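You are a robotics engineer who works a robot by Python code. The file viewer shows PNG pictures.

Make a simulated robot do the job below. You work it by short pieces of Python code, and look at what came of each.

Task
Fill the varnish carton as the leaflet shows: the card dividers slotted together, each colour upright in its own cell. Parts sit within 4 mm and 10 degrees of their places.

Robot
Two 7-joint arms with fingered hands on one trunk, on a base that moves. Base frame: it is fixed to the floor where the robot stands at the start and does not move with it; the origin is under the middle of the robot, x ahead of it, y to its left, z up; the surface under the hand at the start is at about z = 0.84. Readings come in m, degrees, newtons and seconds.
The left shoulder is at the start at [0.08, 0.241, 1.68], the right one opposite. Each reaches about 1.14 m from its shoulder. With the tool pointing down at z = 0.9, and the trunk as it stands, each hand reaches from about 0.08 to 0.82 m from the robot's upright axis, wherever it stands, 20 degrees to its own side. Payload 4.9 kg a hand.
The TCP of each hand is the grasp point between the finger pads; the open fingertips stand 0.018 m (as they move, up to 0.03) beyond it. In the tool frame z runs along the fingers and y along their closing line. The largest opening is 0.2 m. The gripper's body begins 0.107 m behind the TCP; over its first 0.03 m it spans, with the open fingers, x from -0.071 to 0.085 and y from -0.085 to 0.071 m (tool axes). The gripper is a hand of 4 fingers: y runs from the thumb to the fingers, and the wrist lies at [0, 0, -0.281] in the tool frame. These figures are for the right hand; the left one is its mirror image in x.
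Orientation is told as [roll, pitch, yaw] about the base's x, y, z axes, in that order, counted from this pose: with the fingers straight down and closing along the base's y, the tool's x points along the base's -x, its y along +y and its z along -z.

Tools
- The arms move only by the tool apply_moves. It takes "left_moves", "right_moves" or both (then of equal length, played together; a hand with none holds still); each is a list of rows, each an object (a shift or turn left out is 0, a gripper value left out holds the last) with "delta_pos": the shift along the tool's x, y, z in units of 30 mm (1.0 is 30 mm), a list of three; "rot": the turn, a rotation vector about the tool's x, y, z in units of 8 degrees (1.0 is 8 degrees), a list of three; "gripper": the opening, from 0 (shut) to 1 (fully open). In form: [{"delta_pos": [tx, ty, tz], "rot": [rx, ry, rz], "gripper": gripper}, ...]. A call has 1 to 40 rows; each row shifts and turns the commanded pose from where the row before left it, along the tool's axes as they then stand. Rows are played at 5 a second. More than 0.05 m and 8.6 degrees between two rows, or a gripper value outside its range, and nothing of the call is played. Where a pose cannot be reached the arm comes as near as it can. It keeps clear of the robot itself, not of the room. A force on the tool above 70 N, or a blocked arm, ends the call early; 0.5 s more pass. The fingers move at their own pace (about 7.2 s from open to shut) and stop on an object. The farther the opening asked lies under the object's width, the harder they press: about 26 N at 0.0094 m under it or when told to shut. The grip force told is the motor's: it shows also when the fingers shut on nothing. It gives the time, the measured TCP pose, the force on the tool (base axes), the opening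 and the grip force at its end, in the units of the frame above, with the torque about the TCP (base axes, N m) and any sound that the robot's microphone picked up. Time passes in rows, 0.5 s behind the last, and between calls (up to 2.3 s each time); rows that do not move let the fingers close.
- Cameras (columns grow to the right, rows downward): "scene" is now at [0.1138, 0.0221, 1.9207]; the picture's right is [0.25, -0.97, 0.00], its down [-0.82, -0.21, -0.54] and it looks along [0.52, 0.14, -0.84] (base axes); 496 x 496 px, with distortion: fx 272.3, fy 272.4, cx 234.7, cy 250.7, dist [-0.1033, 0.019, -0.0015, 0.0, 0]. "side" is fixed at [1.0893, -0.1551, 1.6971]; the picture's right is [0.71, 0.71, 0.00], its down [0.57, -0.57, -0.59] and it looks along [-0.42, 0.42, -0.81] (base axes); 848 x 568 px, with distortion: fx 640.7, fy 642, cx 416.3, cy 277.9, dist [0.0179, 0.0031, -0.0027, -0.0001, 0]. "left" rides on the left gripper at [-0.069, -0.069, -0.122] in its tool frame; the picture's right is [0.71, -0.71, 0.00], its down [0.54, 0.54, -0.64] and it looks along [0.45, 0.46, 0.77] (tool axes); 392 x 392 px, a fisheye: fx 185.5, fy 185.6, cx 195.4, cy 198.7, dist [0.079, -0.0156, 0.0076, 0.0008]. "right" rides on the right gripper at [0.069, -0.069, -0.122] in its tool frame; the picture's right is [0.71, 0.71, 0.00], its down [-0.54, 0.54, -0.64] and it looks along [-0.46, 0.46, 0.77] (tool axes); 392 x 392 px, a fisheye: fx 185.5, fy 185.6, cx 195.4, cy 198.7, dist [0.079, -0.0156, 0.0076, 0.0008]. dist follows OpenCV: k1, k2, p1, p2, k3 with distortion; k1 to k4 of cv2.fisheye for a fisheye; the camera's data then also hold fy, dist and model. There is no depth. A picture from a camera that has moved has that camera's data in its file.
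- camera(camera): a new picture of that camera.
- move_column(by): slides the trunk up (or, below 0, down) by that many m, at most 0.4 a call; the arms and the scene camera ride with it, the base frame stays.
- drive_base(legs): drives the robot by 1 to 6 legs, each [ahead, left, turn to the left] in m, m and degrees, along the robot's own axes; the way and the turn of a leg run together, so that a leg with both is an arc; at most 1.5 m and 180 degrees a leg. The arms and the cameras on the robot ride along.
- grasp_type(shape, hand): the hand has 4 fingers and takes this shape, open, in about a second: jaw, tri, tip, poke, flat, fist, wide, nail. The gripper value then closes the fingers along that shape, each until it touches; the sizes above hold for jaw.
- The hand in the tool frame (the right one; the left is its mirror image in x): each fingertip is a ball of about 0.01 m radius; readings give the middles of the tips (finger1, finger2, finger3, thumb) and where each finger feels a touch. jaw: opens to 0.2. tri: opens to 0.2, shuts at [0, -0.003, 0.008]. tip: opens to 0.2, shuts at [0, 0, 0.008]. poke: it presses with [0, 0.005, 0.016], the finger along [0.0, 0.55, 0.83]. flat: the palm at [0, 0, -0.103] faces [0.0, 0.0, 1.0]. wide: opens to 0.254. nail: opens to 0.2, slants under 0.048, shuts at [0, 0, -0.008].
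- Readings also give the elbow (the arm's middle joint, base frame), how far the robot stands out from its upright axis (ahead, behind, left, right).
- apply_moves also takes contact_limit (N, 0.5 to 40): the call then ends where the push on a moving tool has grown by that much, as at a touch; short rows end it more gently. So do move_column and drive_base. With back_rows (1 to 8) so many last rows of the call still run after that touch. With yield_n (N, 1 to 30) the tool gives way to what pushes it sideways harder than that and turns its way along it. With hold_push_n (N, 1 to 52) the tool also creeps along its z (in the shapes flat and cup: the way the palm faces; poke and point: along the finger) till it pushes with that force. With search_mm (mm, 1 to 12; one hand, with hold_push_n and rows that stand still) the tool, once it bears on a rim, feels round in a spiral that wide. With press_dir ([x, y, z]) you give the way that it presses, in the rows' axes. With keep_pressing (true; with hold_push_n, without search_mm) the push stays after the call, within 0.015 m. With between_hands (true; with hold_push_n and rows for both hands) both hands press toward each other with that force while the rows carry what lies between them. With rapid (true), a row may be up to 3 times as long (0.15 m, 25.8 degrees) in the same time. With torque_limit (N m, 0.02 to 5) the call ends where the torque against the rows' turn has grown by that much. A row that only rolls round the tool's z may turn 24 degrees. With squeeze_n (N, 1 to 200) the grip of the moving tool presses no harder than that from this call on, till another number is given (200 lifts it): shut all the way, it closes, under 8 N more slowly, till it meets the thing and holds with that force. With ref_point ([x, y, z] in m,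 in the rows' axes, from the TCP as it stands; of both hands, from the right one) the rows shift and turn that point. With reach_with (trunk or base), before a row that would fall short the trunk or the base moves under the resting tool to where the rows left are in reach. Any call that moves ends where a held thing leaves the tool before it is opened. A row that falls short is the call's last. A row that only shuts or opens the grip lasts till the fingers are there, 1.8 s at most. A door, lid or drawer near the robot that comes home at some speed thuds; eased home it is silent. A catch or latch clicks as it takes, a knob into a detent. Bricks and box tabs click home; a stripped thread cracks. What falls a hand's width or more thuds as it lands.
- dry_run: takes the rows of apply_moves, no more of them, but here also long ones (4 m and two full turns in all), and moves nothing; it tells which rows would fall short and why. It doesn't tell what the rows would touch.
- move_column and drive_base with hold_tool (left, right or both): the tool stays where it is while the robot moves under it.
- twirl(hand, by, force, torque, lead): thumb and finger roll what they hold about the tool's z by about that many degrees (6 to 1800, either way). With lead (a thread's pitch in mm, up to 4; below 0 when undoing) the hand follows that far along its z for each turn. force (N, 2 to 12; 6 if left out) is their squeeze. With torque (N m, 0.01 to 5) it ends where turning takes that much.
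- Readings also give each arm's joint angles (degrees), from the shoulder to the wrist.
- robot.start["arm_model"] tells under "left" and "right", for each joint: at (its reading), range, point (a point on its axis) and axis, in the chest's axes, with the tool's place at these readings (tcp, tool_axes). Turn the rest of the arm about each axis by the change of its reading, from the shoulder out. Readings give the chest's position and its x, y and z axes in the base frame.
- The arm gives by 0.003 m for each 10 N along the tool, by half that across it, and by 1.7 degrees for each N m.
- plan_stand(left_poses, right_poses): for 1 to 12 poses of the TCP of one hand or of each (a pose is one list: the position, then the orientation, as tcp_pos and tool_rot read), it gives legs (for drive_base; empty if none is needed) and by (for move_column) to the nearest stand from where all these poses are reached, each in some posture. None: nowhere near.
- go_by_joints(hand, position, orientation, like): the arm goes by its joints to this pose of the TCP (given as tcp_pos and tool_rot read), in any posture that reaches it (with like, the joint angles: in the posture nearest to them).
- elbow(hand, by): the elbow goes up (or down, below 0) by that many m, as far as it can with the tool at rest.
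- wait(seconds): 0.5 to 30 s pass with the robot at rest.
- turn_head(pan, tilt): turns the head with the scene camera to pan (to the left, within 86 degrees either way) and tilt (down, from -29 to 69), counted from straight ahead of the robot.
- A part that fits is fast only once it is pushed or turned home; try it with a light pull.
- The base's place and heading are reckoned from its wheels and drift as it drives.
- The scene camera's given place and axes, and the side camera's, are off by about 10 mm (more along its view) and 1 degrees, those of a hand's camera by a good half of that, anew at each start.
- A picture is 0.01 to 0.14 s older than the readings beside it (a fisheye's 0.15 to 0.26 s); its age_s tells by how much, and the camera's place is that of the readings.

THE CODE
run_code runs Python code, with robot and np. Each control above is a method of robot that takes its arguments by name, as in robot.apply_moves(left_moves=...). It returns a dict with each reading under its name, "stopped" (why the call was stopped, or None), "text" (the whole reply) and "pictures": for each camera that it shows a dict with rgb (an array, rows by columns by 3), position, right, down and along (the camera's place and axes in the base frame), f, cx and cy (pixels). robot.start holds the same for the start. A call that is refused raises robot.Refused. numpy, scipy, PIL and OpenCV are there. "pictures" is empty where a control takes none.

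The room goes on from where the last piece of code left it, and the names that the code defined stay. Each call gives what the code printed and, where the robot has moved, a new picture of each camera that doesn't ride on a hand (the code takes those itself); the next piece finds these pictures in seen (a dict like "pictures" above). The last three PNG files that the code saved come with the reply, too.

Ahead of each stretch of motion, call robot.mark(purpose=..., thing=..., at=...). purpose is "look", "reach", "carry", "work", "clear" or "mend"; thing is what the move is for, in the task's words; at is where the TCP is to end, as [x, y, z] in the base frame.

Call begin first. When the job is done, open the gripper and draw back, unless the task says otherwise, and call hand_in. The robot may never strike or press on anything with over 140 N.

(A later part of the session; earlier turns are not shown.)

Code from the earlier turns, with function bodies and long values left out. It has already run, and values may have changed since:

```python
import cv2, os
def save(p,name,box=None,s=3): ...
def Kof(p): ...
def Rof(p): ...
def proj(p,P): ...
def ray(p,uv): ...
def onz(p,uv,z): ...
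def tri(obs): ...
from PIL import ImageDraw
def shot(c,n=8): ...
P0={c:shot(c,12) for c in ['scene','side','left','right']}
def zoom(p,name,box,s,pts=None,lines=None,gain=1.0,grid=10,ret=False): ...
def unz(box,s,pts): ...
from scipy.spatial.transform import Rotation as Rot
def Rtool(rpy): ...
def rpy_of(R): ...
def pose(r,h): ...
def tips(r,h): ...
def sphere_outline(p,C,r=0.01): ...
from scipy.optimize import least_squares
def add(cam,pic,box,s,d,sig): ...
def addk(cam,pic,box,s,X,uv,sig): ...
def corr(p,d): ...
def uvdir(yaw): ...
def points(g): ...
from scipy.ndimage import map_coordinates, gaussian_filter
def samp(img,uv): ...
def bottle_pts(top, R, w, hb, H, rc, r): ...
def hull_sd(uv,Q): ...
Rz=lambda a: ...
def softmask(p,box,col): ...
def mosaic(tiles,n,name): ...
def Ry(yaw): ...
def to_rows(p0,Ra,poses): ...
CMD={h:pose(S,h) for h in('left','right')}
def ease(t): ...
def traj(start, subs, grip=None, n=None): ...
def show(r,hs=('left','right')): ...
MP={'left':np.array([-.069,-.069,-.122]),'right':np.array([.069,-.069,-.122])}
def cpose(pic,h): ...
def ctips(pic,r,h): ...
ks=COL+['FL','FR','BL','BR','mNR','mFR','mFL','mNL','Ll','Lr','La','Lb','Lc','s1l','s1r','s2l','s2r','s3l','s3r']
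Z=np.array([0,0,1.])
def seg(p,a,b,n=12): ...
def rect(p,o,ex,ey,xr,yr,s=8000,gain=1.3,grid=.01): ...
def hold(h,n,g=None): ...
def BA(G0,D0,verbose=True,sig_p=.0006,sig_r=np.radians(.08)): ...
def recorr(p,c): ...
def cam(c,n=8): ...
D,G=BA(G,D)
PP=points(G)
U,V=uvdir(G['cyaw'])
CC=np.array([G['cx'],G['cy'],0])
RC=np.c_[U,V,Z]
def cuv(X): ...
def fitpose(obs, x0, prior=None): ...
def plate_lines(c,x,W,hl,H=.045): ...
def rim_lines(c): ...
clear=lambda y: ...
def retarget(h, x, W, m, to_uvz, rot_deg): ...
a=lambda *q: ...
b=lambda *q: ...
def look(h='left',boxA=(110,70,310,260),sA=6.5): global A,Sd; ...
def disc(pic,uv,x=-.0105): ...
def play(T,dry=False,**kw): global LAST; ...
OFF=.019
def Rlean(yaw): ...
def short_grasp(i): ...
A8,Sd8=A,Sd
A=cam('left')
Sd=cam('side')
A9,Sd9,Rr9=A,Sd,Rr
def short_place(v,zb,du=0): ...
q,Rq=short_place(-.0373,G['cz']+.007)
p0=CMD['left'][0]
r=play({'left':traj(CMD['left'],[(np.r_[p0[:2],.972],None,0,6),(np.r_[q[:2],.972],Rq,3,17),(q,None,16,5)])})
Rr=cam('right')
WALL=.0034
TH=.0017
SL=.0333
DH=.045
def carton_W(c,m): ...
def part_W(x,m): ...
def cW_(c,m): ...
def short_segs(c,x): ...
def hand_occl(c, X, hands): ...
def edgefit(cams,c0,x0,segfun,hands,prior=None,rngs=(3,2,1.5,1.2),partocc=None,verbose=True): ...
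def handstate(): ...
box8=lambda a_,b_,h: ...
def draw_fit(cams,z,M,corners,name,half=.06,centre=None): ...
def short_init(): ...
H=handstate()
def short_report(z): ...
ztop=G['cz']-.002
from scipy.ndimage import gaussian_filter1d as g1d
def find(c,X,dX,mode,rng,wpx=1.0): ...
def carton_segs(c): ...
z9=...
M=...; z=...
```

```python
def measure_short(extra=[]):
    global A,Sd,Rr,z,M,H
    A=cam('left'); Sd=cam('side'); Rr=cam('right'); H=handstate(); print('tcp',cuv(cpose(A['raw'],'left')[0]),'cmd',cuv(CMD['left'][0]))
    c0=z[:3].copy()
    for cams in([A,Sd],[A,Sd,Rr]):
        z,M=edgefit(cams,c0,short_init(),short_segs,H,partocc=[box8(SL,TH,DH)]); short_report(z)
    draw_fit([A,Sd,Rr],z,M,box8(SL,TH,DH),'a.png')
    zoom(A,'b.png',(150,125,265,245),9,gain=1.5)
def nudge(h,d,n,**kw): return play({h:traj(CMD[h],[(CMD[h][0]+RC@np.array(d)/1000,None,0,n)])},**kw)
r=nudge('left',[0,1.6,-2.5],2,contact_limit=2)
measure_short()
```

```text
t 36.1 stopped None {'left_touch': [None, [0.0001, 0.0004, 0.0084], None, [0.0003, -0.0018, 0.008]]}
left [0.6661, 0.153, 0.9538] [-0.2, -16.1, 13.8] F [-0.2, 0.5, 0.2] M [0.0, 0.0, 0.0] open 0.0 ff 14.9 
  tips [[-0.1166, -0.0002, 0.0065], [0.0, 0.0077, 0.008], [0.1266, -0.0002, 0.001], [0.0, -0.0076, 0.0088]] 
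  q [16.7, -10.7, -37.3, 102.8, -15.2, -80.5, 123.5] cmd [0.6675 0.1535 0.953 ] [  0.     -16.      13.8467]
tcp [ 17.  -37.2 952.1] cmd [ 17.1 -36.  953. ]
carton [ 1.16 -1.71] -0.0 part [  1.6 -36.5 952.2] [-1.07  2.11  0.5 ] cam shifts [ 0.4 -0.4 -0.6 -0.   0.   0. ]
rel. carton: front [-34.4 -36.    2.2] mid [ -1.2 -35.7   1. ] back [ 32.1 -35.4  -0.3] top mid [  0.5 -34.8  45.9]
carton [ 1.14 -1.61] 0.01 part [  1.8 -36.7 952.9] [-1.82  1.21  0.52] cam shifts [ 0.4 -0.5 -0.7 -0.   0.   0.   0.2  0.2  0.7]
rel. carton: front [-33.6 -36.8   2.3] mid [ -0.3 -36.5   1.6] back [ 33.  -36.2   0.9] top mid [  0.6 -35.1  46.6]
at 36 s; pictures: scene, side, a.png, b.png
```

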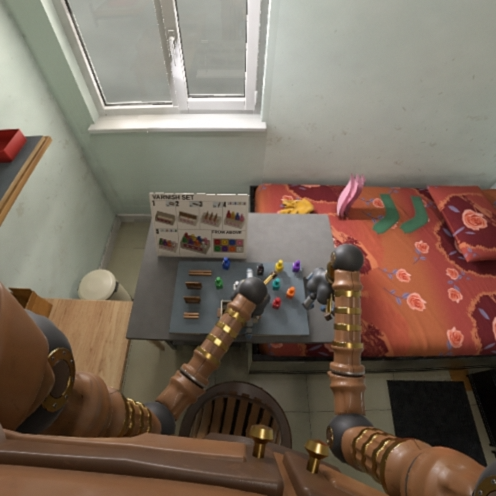

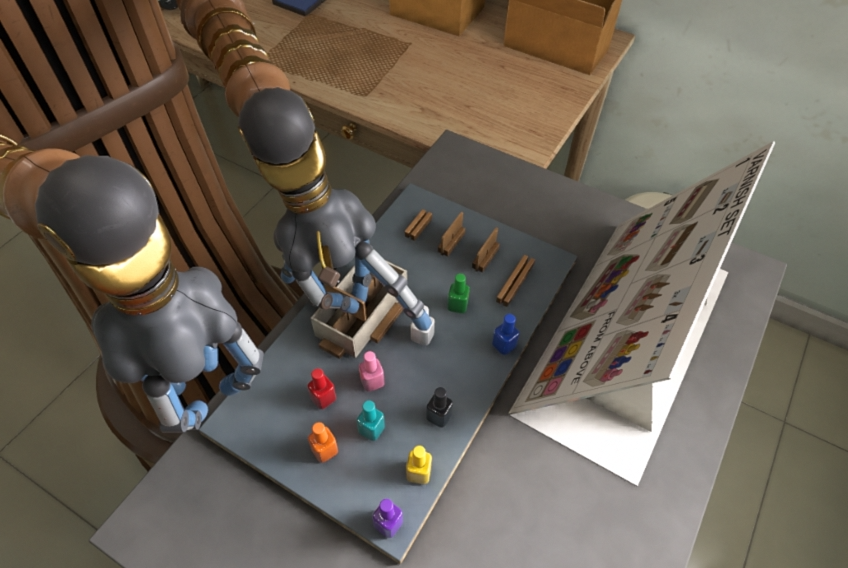

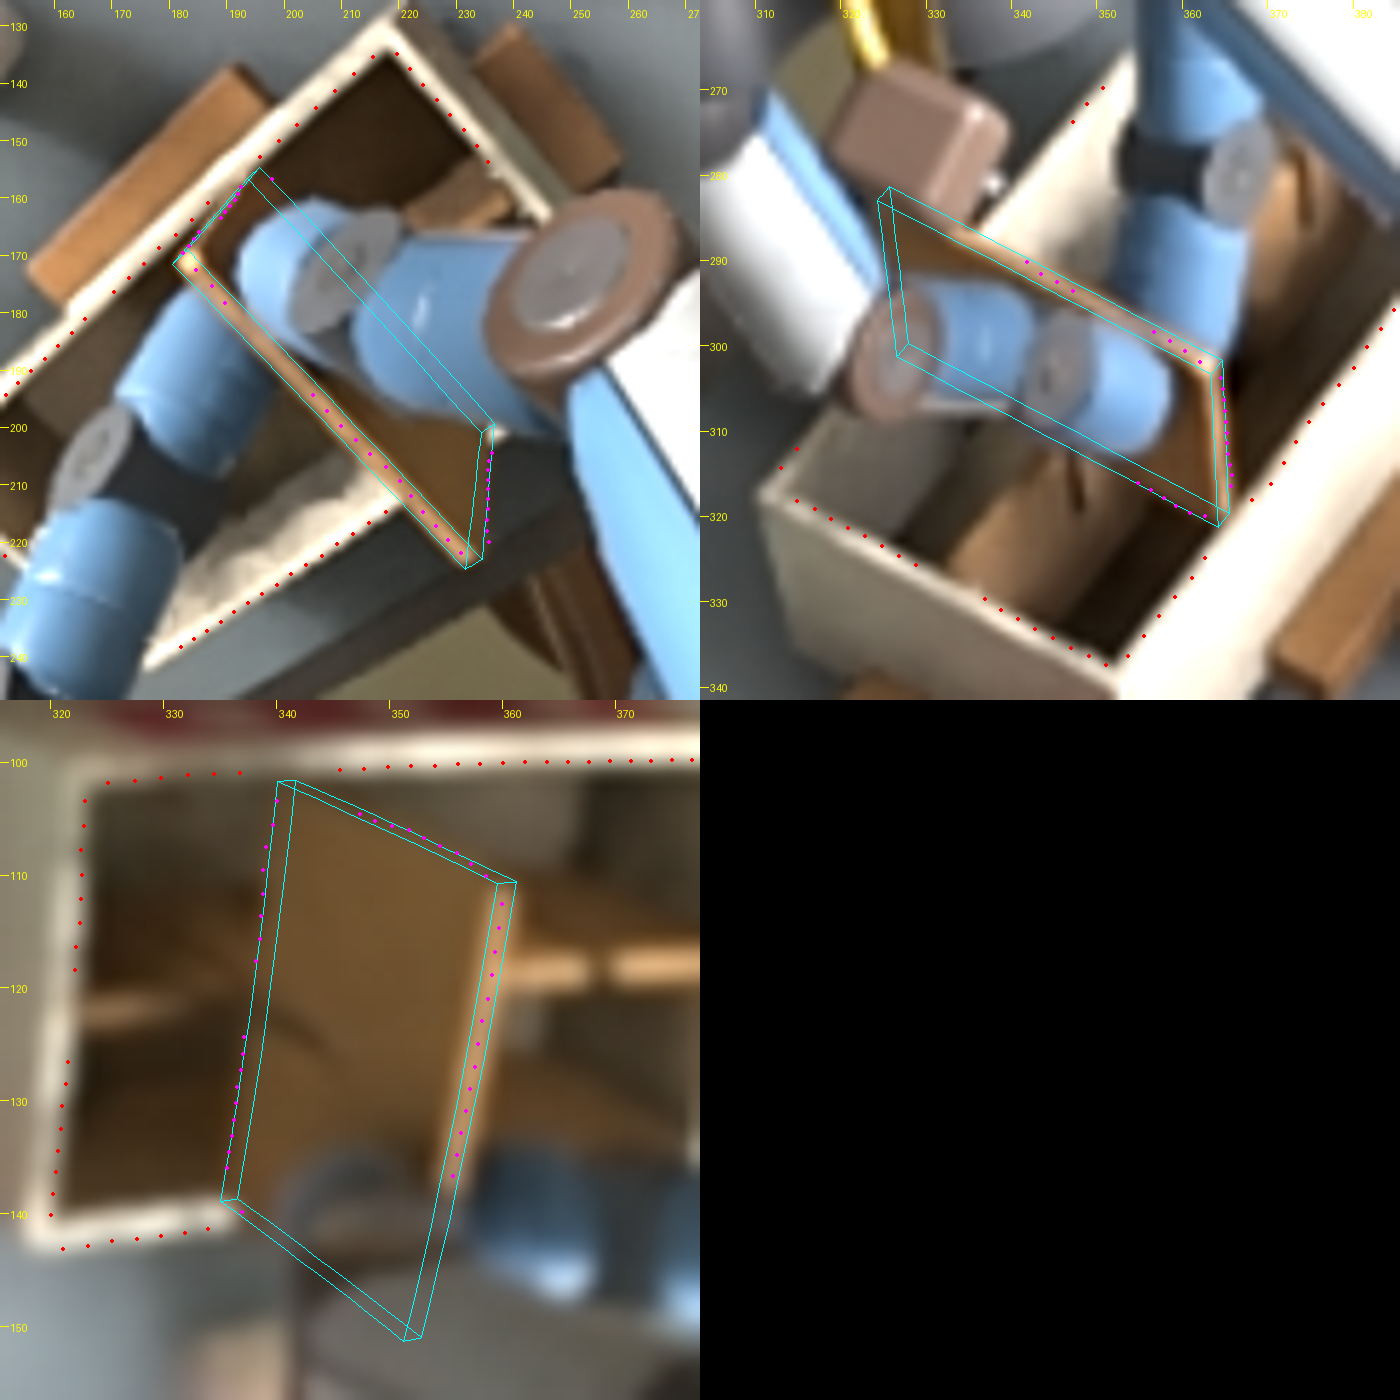

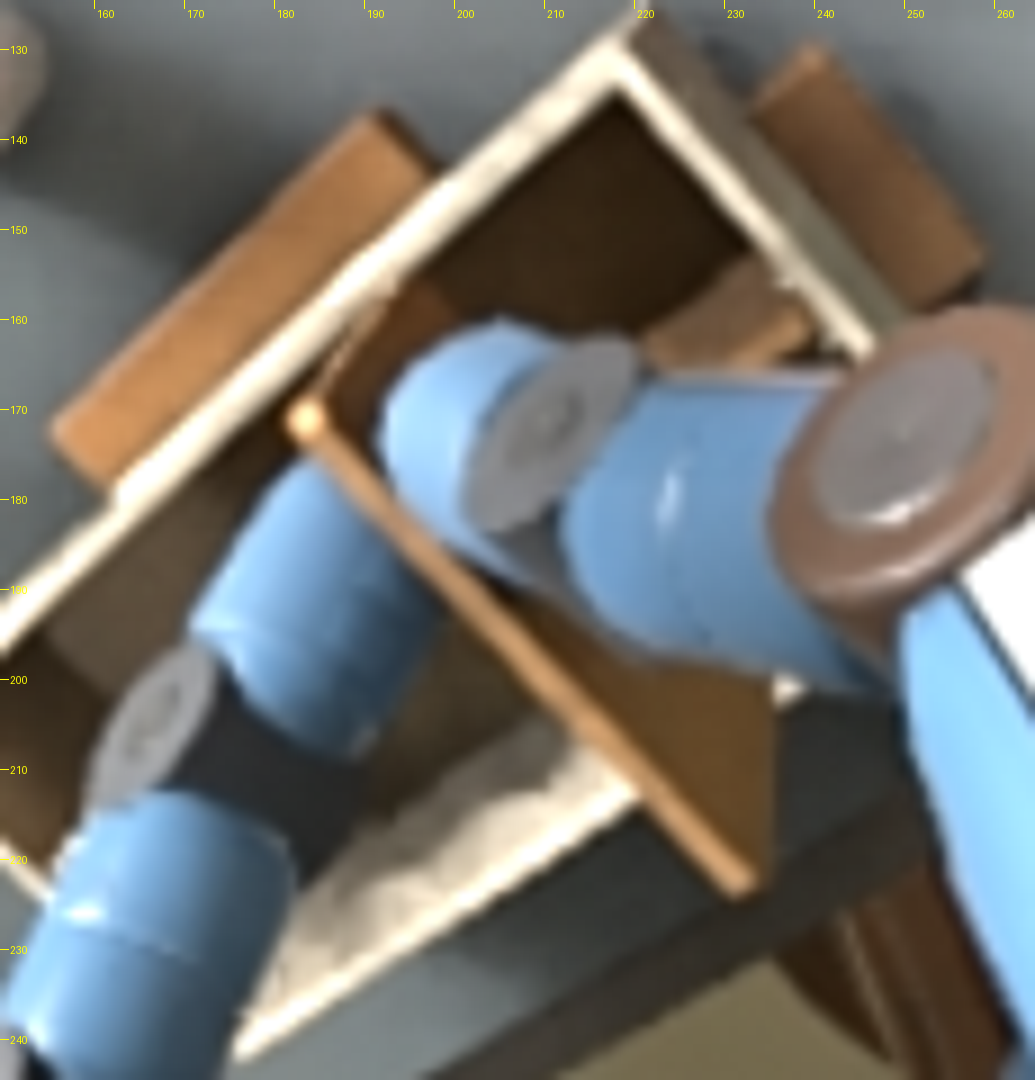

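```python
p0=CMD['left'][0]; p1=p0+RC@[.0002,.0003,0]
r=play({'left':traj(CMD['left'],[(p1,None,0,1),(p1-Z*.009,None,0,5)])},contact_limit=2)
measure_short()
```

```text
t 37.5 stopped None {'left_touch': [None, [-0.0001, 0.0005, 0.0081], None, [-0.0001, -0.0019, 0.0079]]}
left [0.666, 0.1539, 0.9438] [-0.1, -16.1, 13.8] F [0.1, 0.0, 0.1] M [-0.01, 0.02, -0.01] open 0.0 ff 14.9 
  tips [[-0.1166, -0.0002, 0.0065], [0.0, 0.0077, 0.008], [0.1266, -0.0002, 0.001], [0.0, -0.0076, 0.0088]] 
  q [16.7, -10.8, -37.2, 101.6, -15.3, -79.3, 123.6] cmd [0.6676 0.1538 0.944 ] [  0.     -16.      13.8467]
tcp [ 16.4 -35.5 943.8] cmd [ 17.3 -35.7 944. ]
carton [ 1.13 -1.92] -0.04 part [  0.6 -35.3 943.2] [-1.86  1.11 -0.01] cam shifts [ 0.   0.2 -0.4  0.  -0.   0. ]
rel. carton: front [-34.7 -34.9  -7.4] mid [ -1.4 -34.9  -8.1] back [ 31.9 -34.9  -8.7] top mid [ -0.5 -33.4  36.9]
carton [ 1.13 -1.94] -0.02 part [  1.1 -36.  944.5] [-1.21  1.22  0.09] cam shifts [-0.   0.2 -0.5 -0.  -0.   0.   0.1  0.4  0.9]
rel. carton: front [-34.3 -35.1  -6. ] mid [ -1.  -35.   -6.8] back [ 32.3 -34.9  -7.5] top mid [ -0.  -34.   38.2]
at 37 s; pictures: scene, side, a.png, b.png
```

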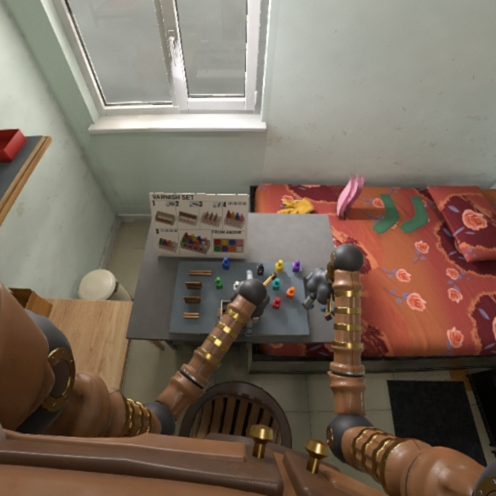

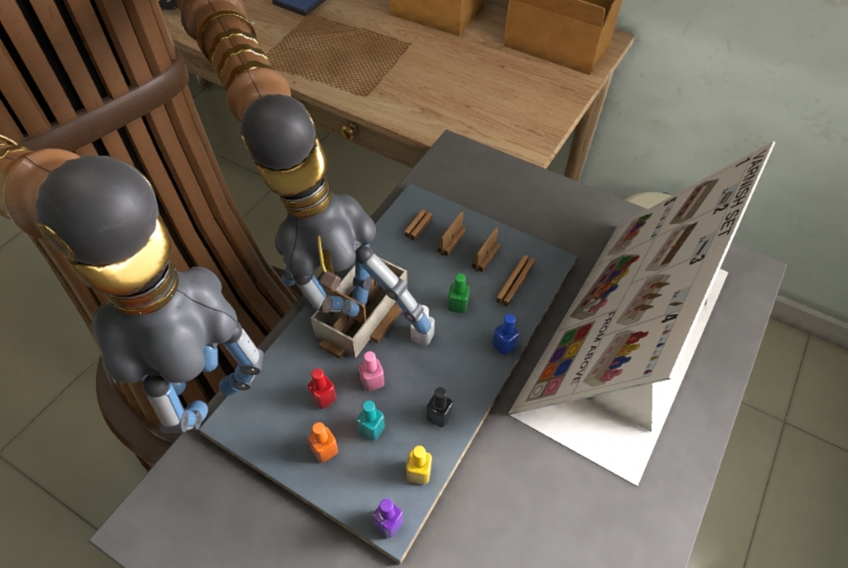

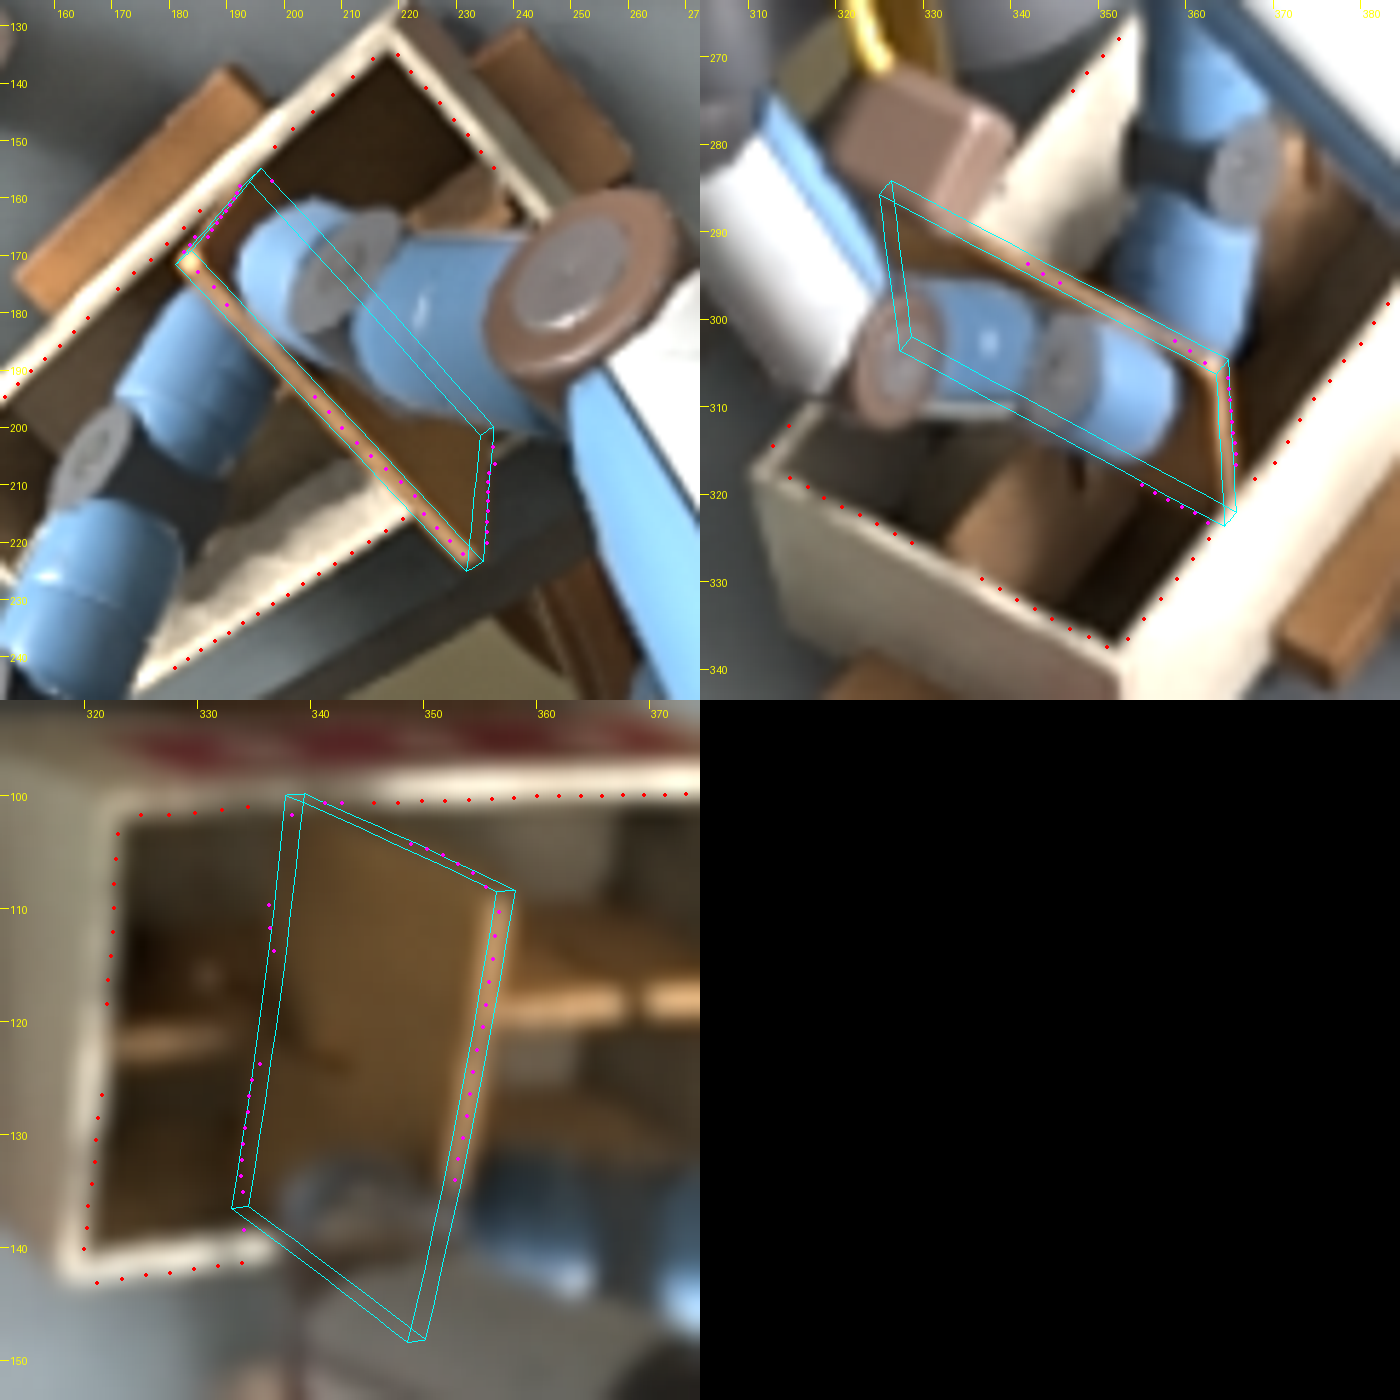

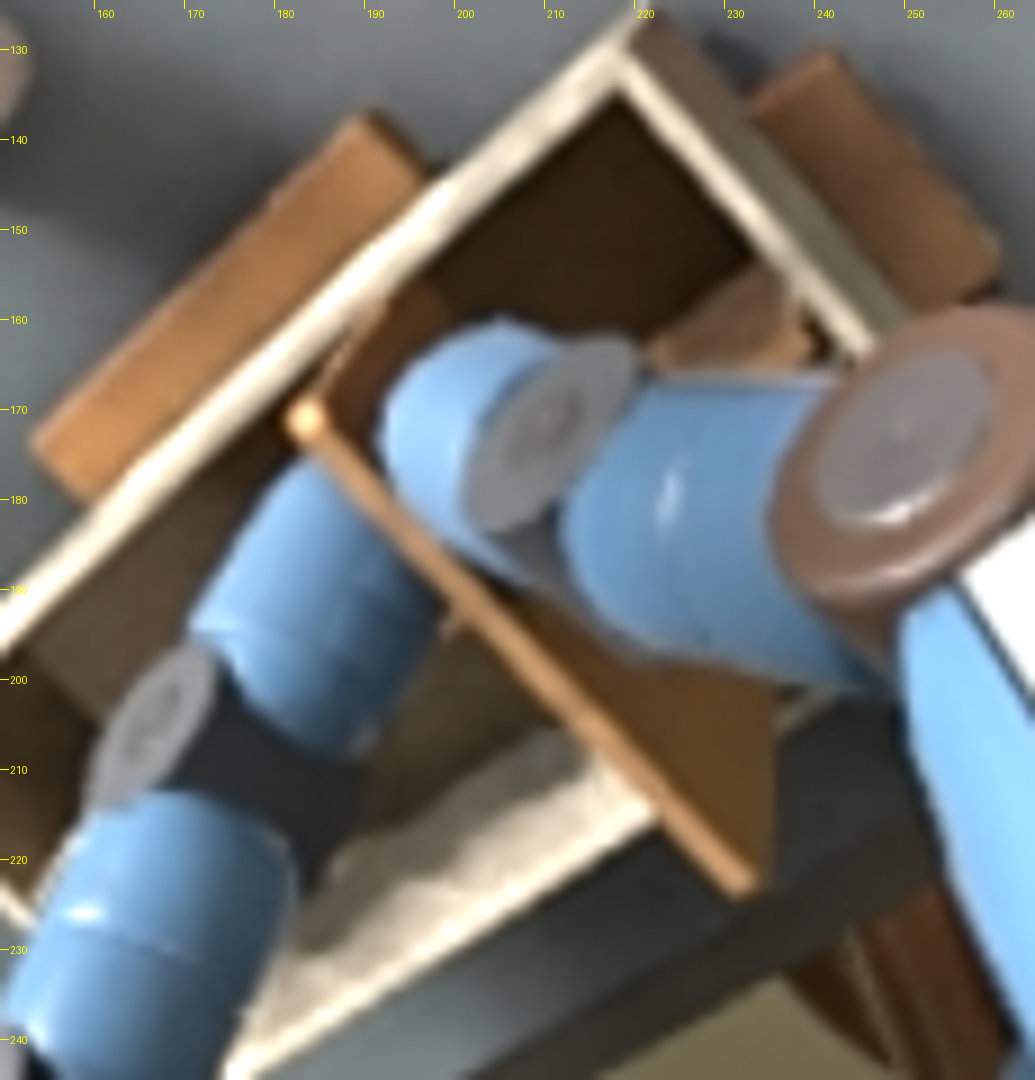

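```python
p0=CMD['left'][0]; p1=p0+RC@[.0003,-.0013,0]
r=play({'left':traj(CMD['left'],[(p1,None,0,5),(p1-Z*.0385,None,0,11)])},contact_limit=3)
look(boxA=(110,90,310,280))
```

```text
t 40.3 stopped None {'left_touch': [None, [-0.0001, 0.001, 0.0083], None, [-0.001, -0.0023, 0.0078]]}
left [0.6676, 0.152, 0.9059] [-0.2, -16.1, 13.8] F [0.5, -1.3, 2.2] M [0.01, 0.01, 0.0] open 0.0 ff 15.1 
  tips [[-0.1166, -0.0002, 0.0065], [0.0, 0.0077, 0.008], [0.1266, -0.0002, 0.001], [0.0, -0.0076, 0.0088]] 
  q [16.7, -10.0, -37.1, 95.7, -15.1, -74.2, 125.1] cmd [0.6682 0.1526 0.9055] [  0.     -16.      13.8467]
tcp uvz [ 17.6 -37.2 906.6] [ -0.1571 -16.0894  13.7292] cmd [ 17.6 -37.  905.5]
at 40 s; pictures: scene, side, a.png, b.png
```

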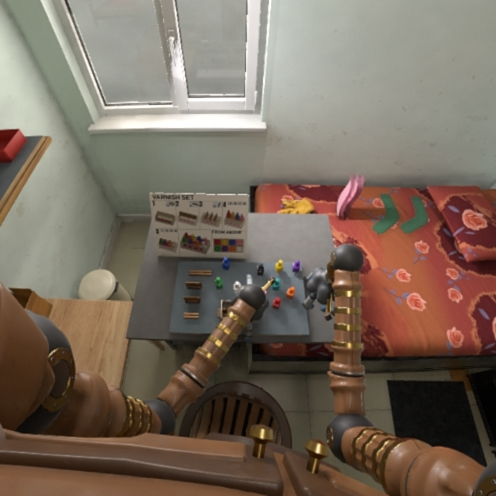

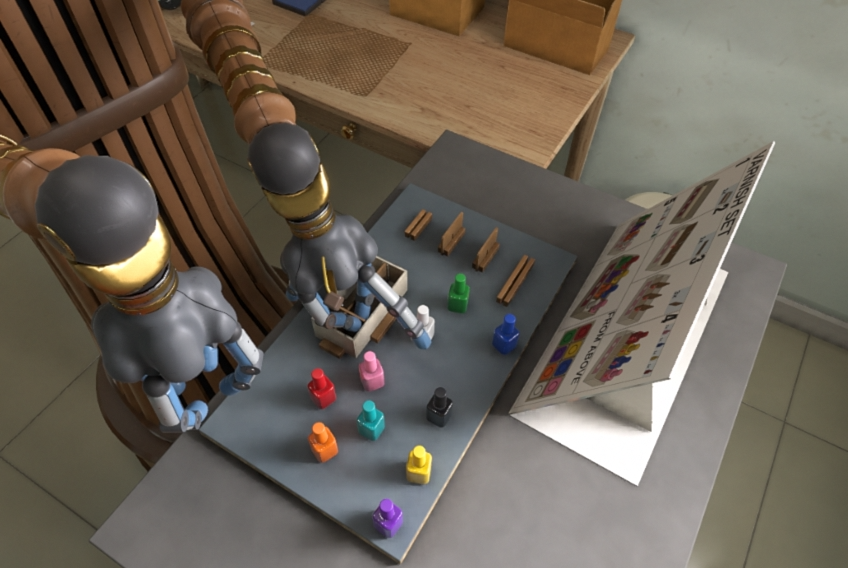

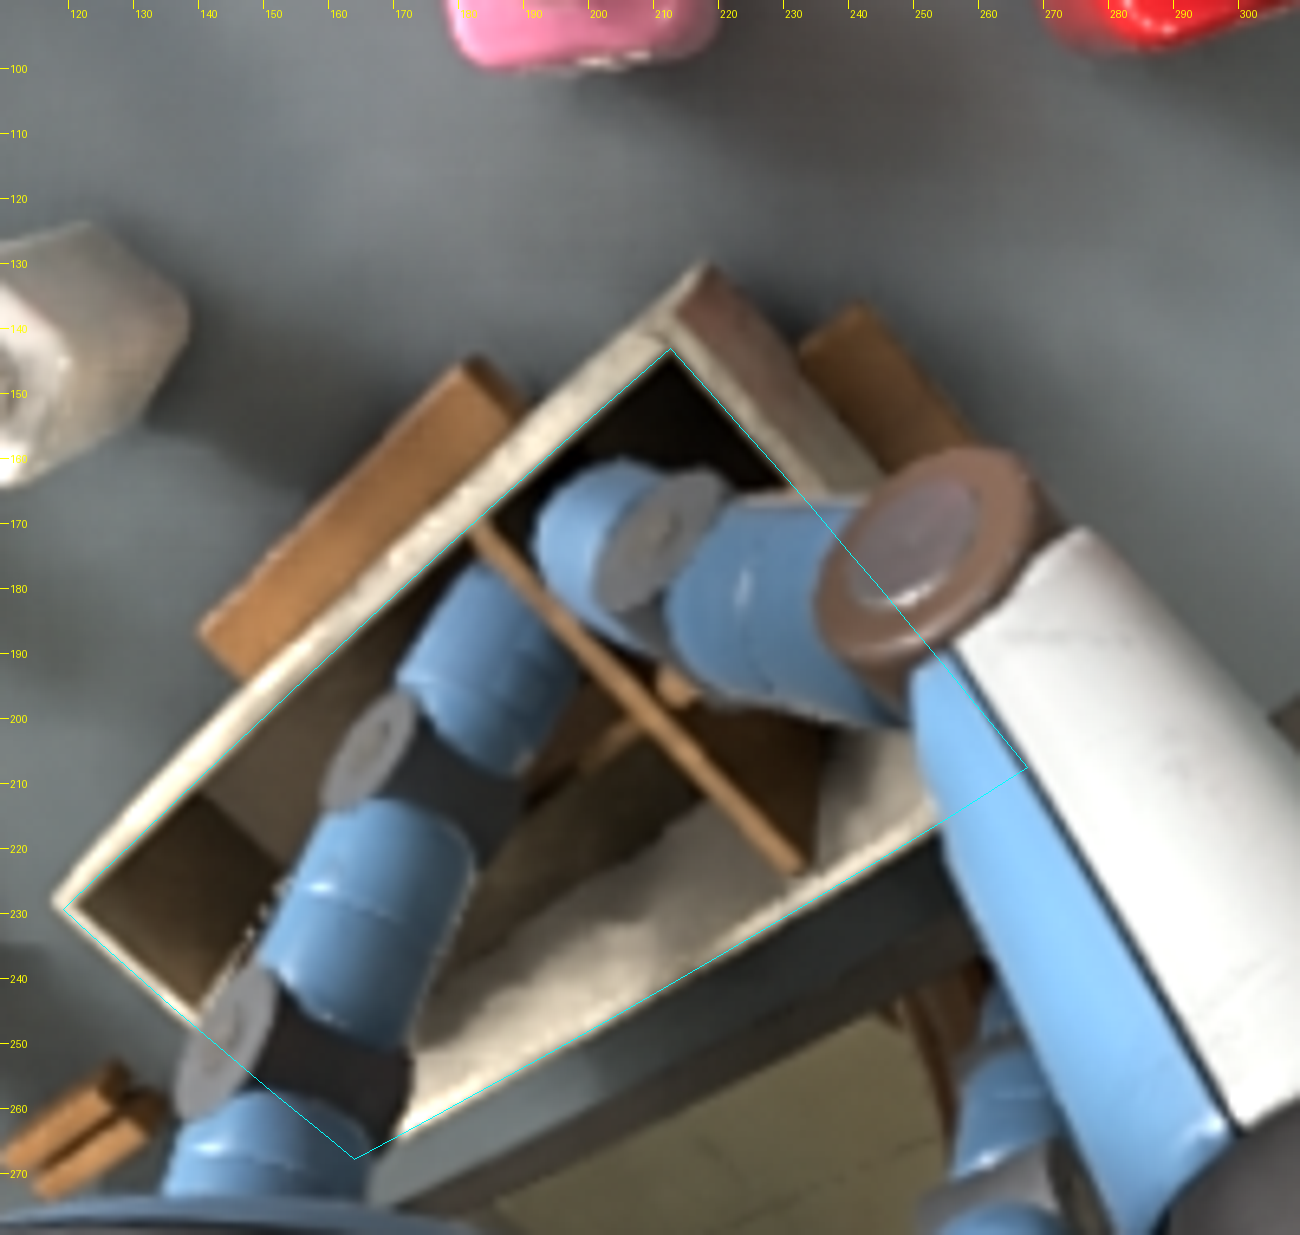

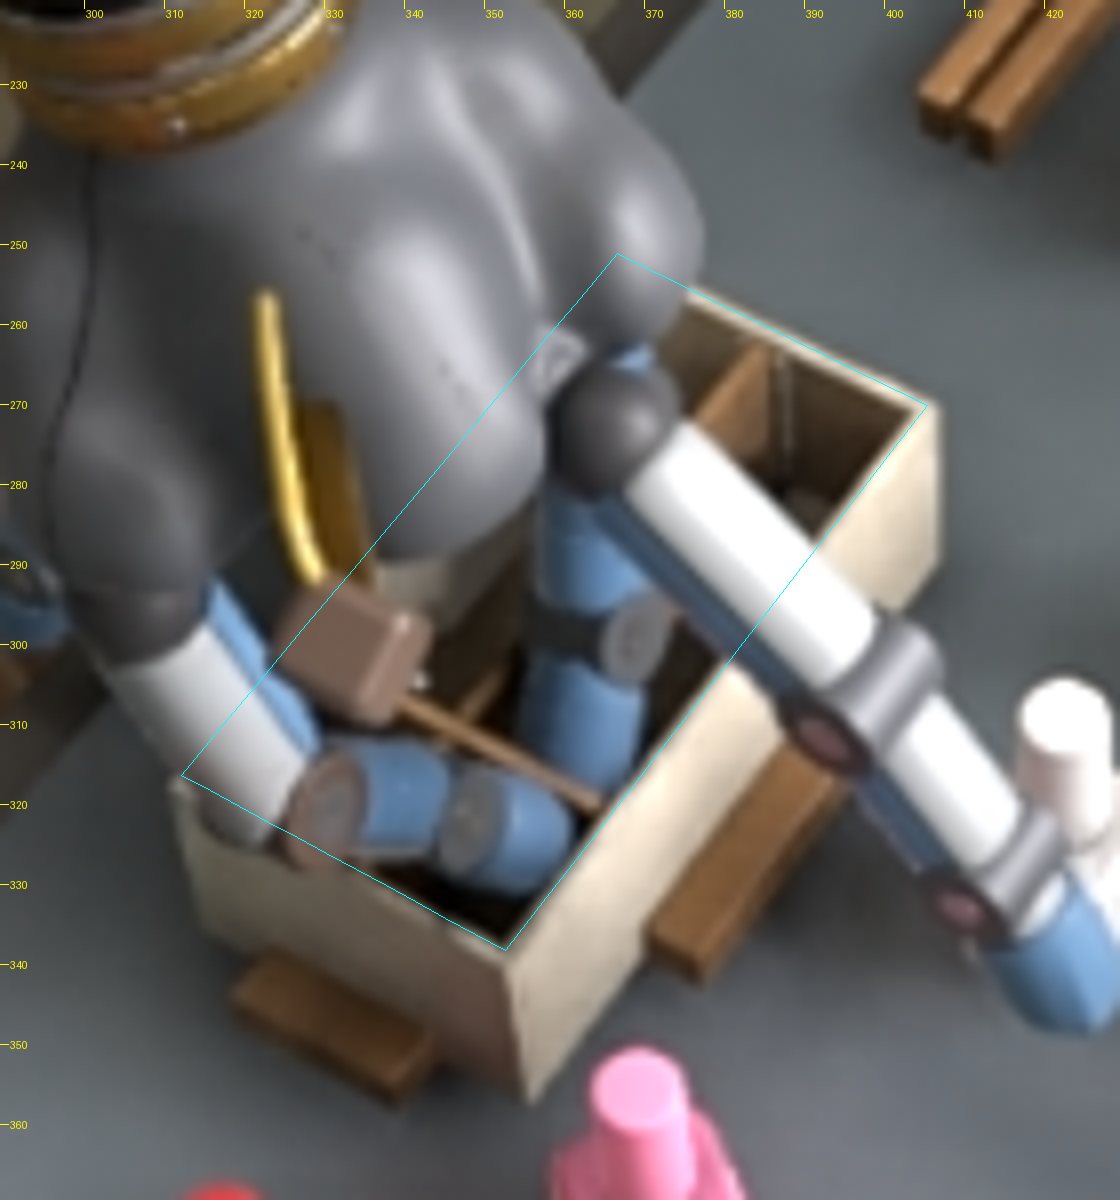

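```python
def release_card(lift_first=False):
    p0,R=CMD['left']
    robot.mark(purpose='clear',thing='short card divider',at=(p0+Z*.03).tolist())
    zs=[(.002,.033),(.0035,None),(.005,None),(.009,None),(.018,None),(.03,None)] if lift_first else [(0,.04),(.003,None),(.012,None),(.03,None)]
    return play({'left':[(p0+Z*z_,R,g) for z_,g in zs]})
def goto_short(i):
    global A,Sd
    g,Rg=short_grasp(i); p0=CMD['left'][0]
    robot.mark(purpose='reach',thing='short card divider',at=g.tolist())
    r=play({'left':traj(CMD['left'],[(np.r_[p0[:2],.968],None,0,4),(np.r_[g[:2],.968],Rg,0,17),(g,None,13,7)],{1:.08})})
    A=cam('left'); Sd=cam('side'); print(cuv(cpose(A['raw'],'left')[0]),cuv(g))
    zoom(A,'a.png',(10,30,310,260),4.5,gain=1.4,pts=proj(A,[PP[k] for k in ks]),lines=[sphere_outline(A,c) for c in ctips(A['raw'],r,'left')])
    zoom(Sd,'b.png',(300,180,520,365),6,gain=1.2)
    return r
release_card(); r=goto_short(2)
```

```text
t 42.5 stopped None {}
left [0.6668, 0.1536, 0.9359] [-0.2, -16.1, 13.8] F [0.0, 0.7, 0.1] M [-0.02, -0.03, 0.0] open 0.0073 ff 0.0 
  tips [[-0.1463, 0.0002, -0.0126], [0.0, 0.0133, 0.0082], [0.1457, -0.0006, -0.0121], [-0.0005, -0.0138, 0.0077]] 
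  q [16.6, -10.5, -37.0, 100.3, -15.1, -78.2, 124.0] cmd [0.6682 0.1526 0.9355] [  0.     -16.      13.8467]
t 46.8 stopped None {}
left [0.6483, 0.3698, 0.9022] [0.0, -16.3, -76.2] F [-1.3, 0.1, -0.7] M [0.0, 0.0, 0.01] open 0.0153 ff 0.1 
  tips [[-0.1463, 0.0002, -0.0126], [0.0, 0.018, 0.0073], [0.1457, -0.0006, -0.0121], [0.0006, -0.0167, 0.0082]] 
  q [17.2, -5.8, 0.9, 93.5, 16.3, -88.9, -5.0] cmd [0.6487 0.3684 0.9028] [  0.  -16.  -76.2]
[ 50.6 179.3 901.5] [ 50.2 177.2 902.8]
at 47 s; pictures: scene, side, a.png, b.png
```

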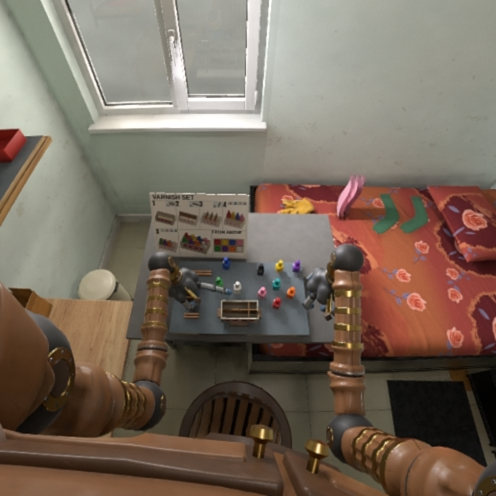

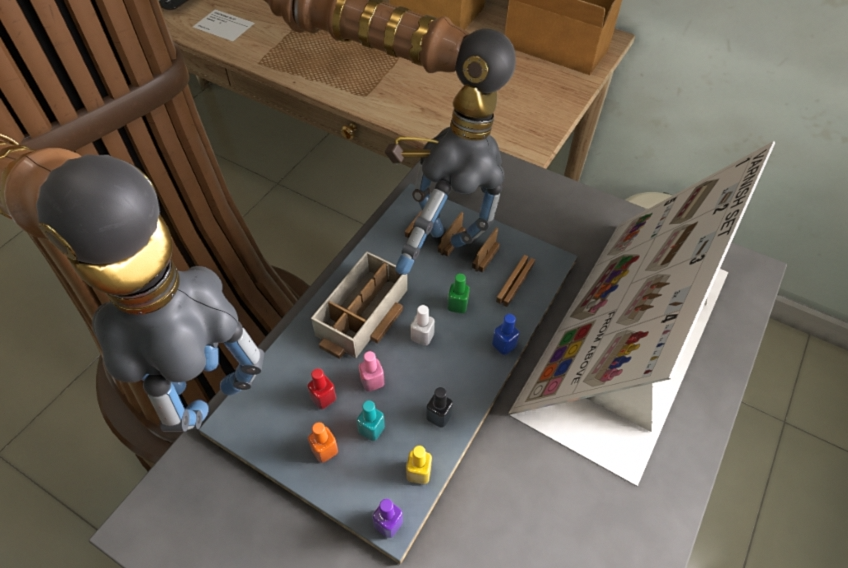

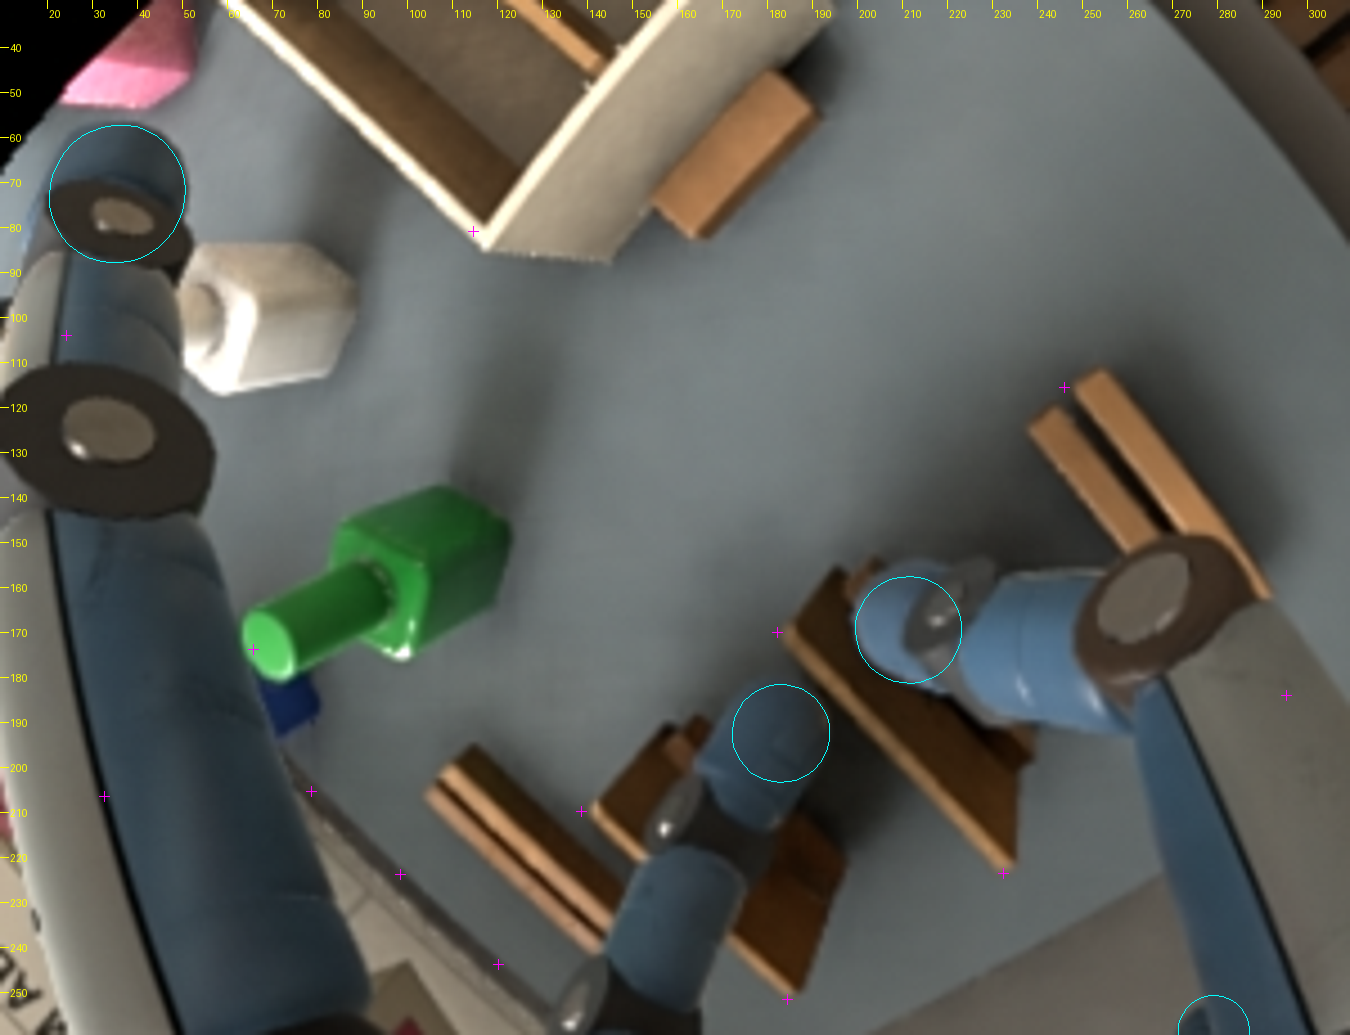

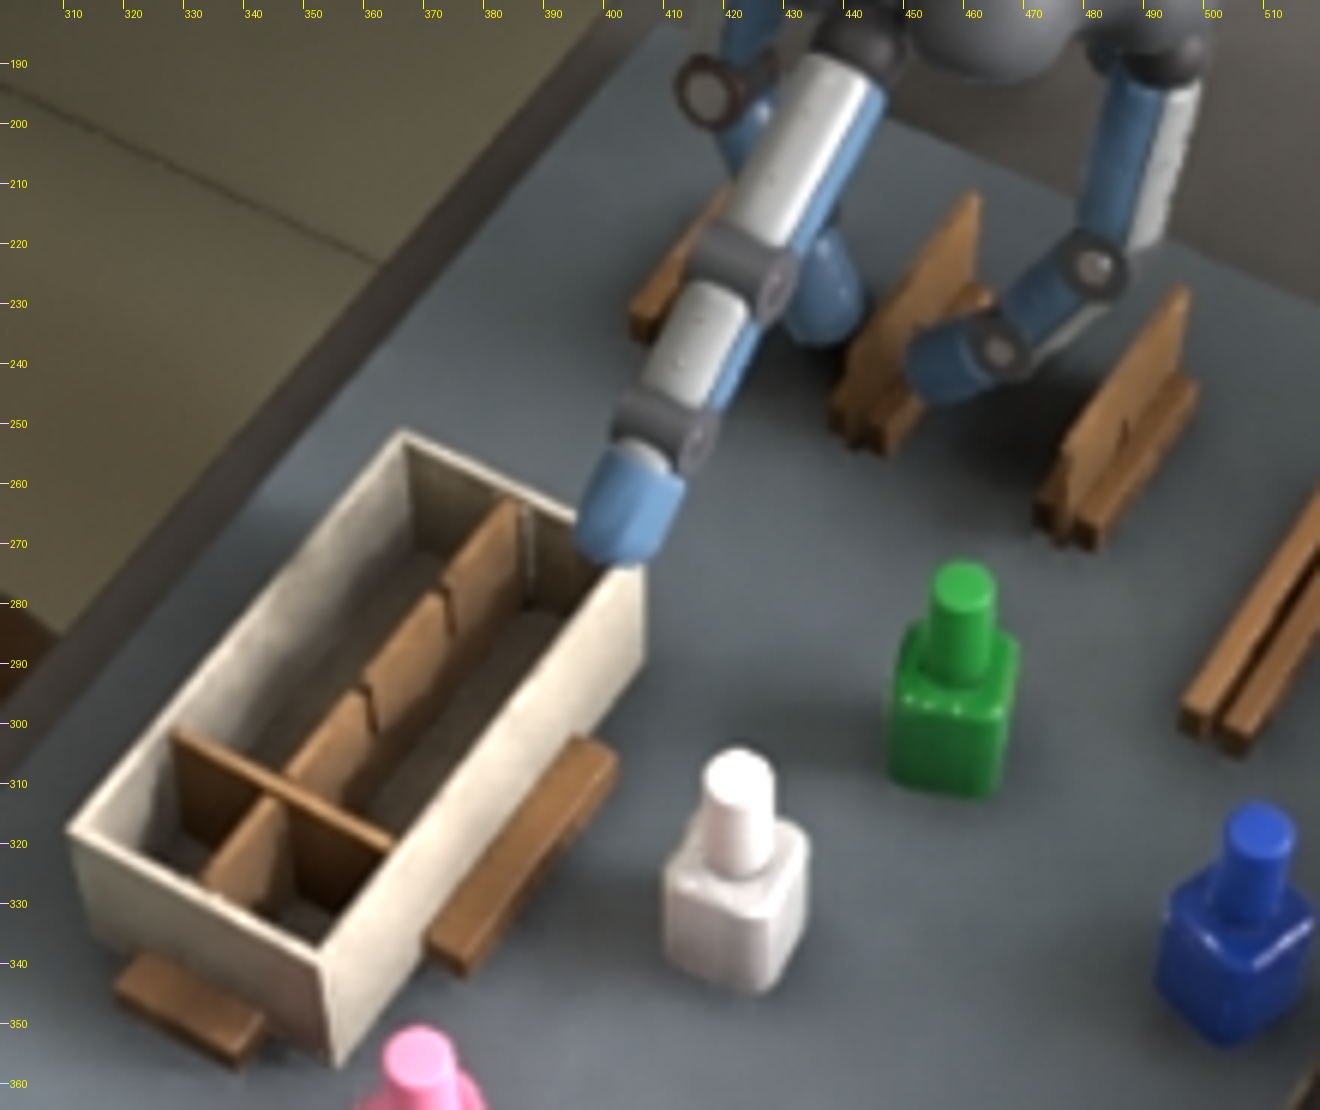

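```python
def carry_short(v,du):
    r=play({'left':hold('left',2,0.0)},squeeze_n=15)
    assert r['left_finger_force']>10 and 'left_touch' in r
    q,Rq=short_place(v,G['cz']+.0065,du)
    robot.mark(purpose='carry',thing='short card divider',at=short_place(v,.863,du)[0].tolist())
    p0=CMD['left'][0]
    return play({'left':traj(CMD['left'],[(np.r_[p0[:2],.985],None,0,6),(np.r_[q[:2],.985],Rq,3,17),(q,None,15,7)])})
r=carry_short(-.0004,.0004); measure_short()
```

```text
t 48.1 stopped None {'left_touch': [None, [-0.0001, 0.0013, 0.0068], None, [-0.0008, -0.0021, 0.0068]]}
left [0.6481, 0.3697, 0.9023] [0.0, -16.2, -76.2] F [-0.3, -0.2, 0.1] M [-0.01, 0.02, -0.01] open 0.0011 ff 14.7 
  tips [[-0.1375, 0.0001, -0.0066], [0.0, 0.0071, 0.0076], [0.137, 0.0005, -0.0065], [0.0002, -0.008, 0.0071]] 
  q [17.2, -5.8, 0.9, 93.6, 16.3, -88.9, -5.0] cmd [0.6487 0.3684 0.9028] [  0.  -16.  -76.2]
t 52.8 stopped None {'left_touch': [None, [0.0001, 0.0006, 0.007], None, [0.0005, -0.0019, 0.0077]]}
left [0.6578, 0.1881, 0.9542] [-0.1, -16.1, 13.9] F [0.0, -0.9, -0.3] M [0.02, 0.0, -0.01] open 0.001 ff 15.6 
  tips [[-0.1152, 0.0002, 0.0071], [0.0, 0.0071, 0.0076], [0.115, 0.0, 0.0064], [0.0002, -0.008, 0.0071]] 
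  q [18.3, -13.8, -33.3, 105.6, -15.0, -79.5, 117.8] cmd [0.6595 0.1878 0.955 ] [  0.     -16.      13.8467]
tcp [ 16.1  -1.  953.6] cmd [ 17.5  -0.7 955. ]
carton [ 1.56 -1.59] 0.02 part [  1.   -1.5 957.7] [-1.14  0.06  0.57] cam shifts [-0.6  0.2 -1.9  0.  -0.   0. ]
rel. carton: front [-33.9  -1.2   6.5] mid [-0.6 -0.8  6.4] back [32.7 -0.5  6.4] top mid [-0.6  0.1 51.4]
carton [ 1.56 -1.59] 0.04 part [  0.8  -1.1 957.1] [-1.18  0.47  0.6 ] cam shifts [-0.5  0.2 -2.   0.  -0.  -0.  -0.1  0.2  1.5]
rel. carton: front [-34.4  -0.8   6.1] mid [-1.1 -0.5  5.8] back [32.2 -0.1  5.5] top mid [-0.7  0.5 50.8]
at 53 s; pictures: scene, side, a.png, b.png
```

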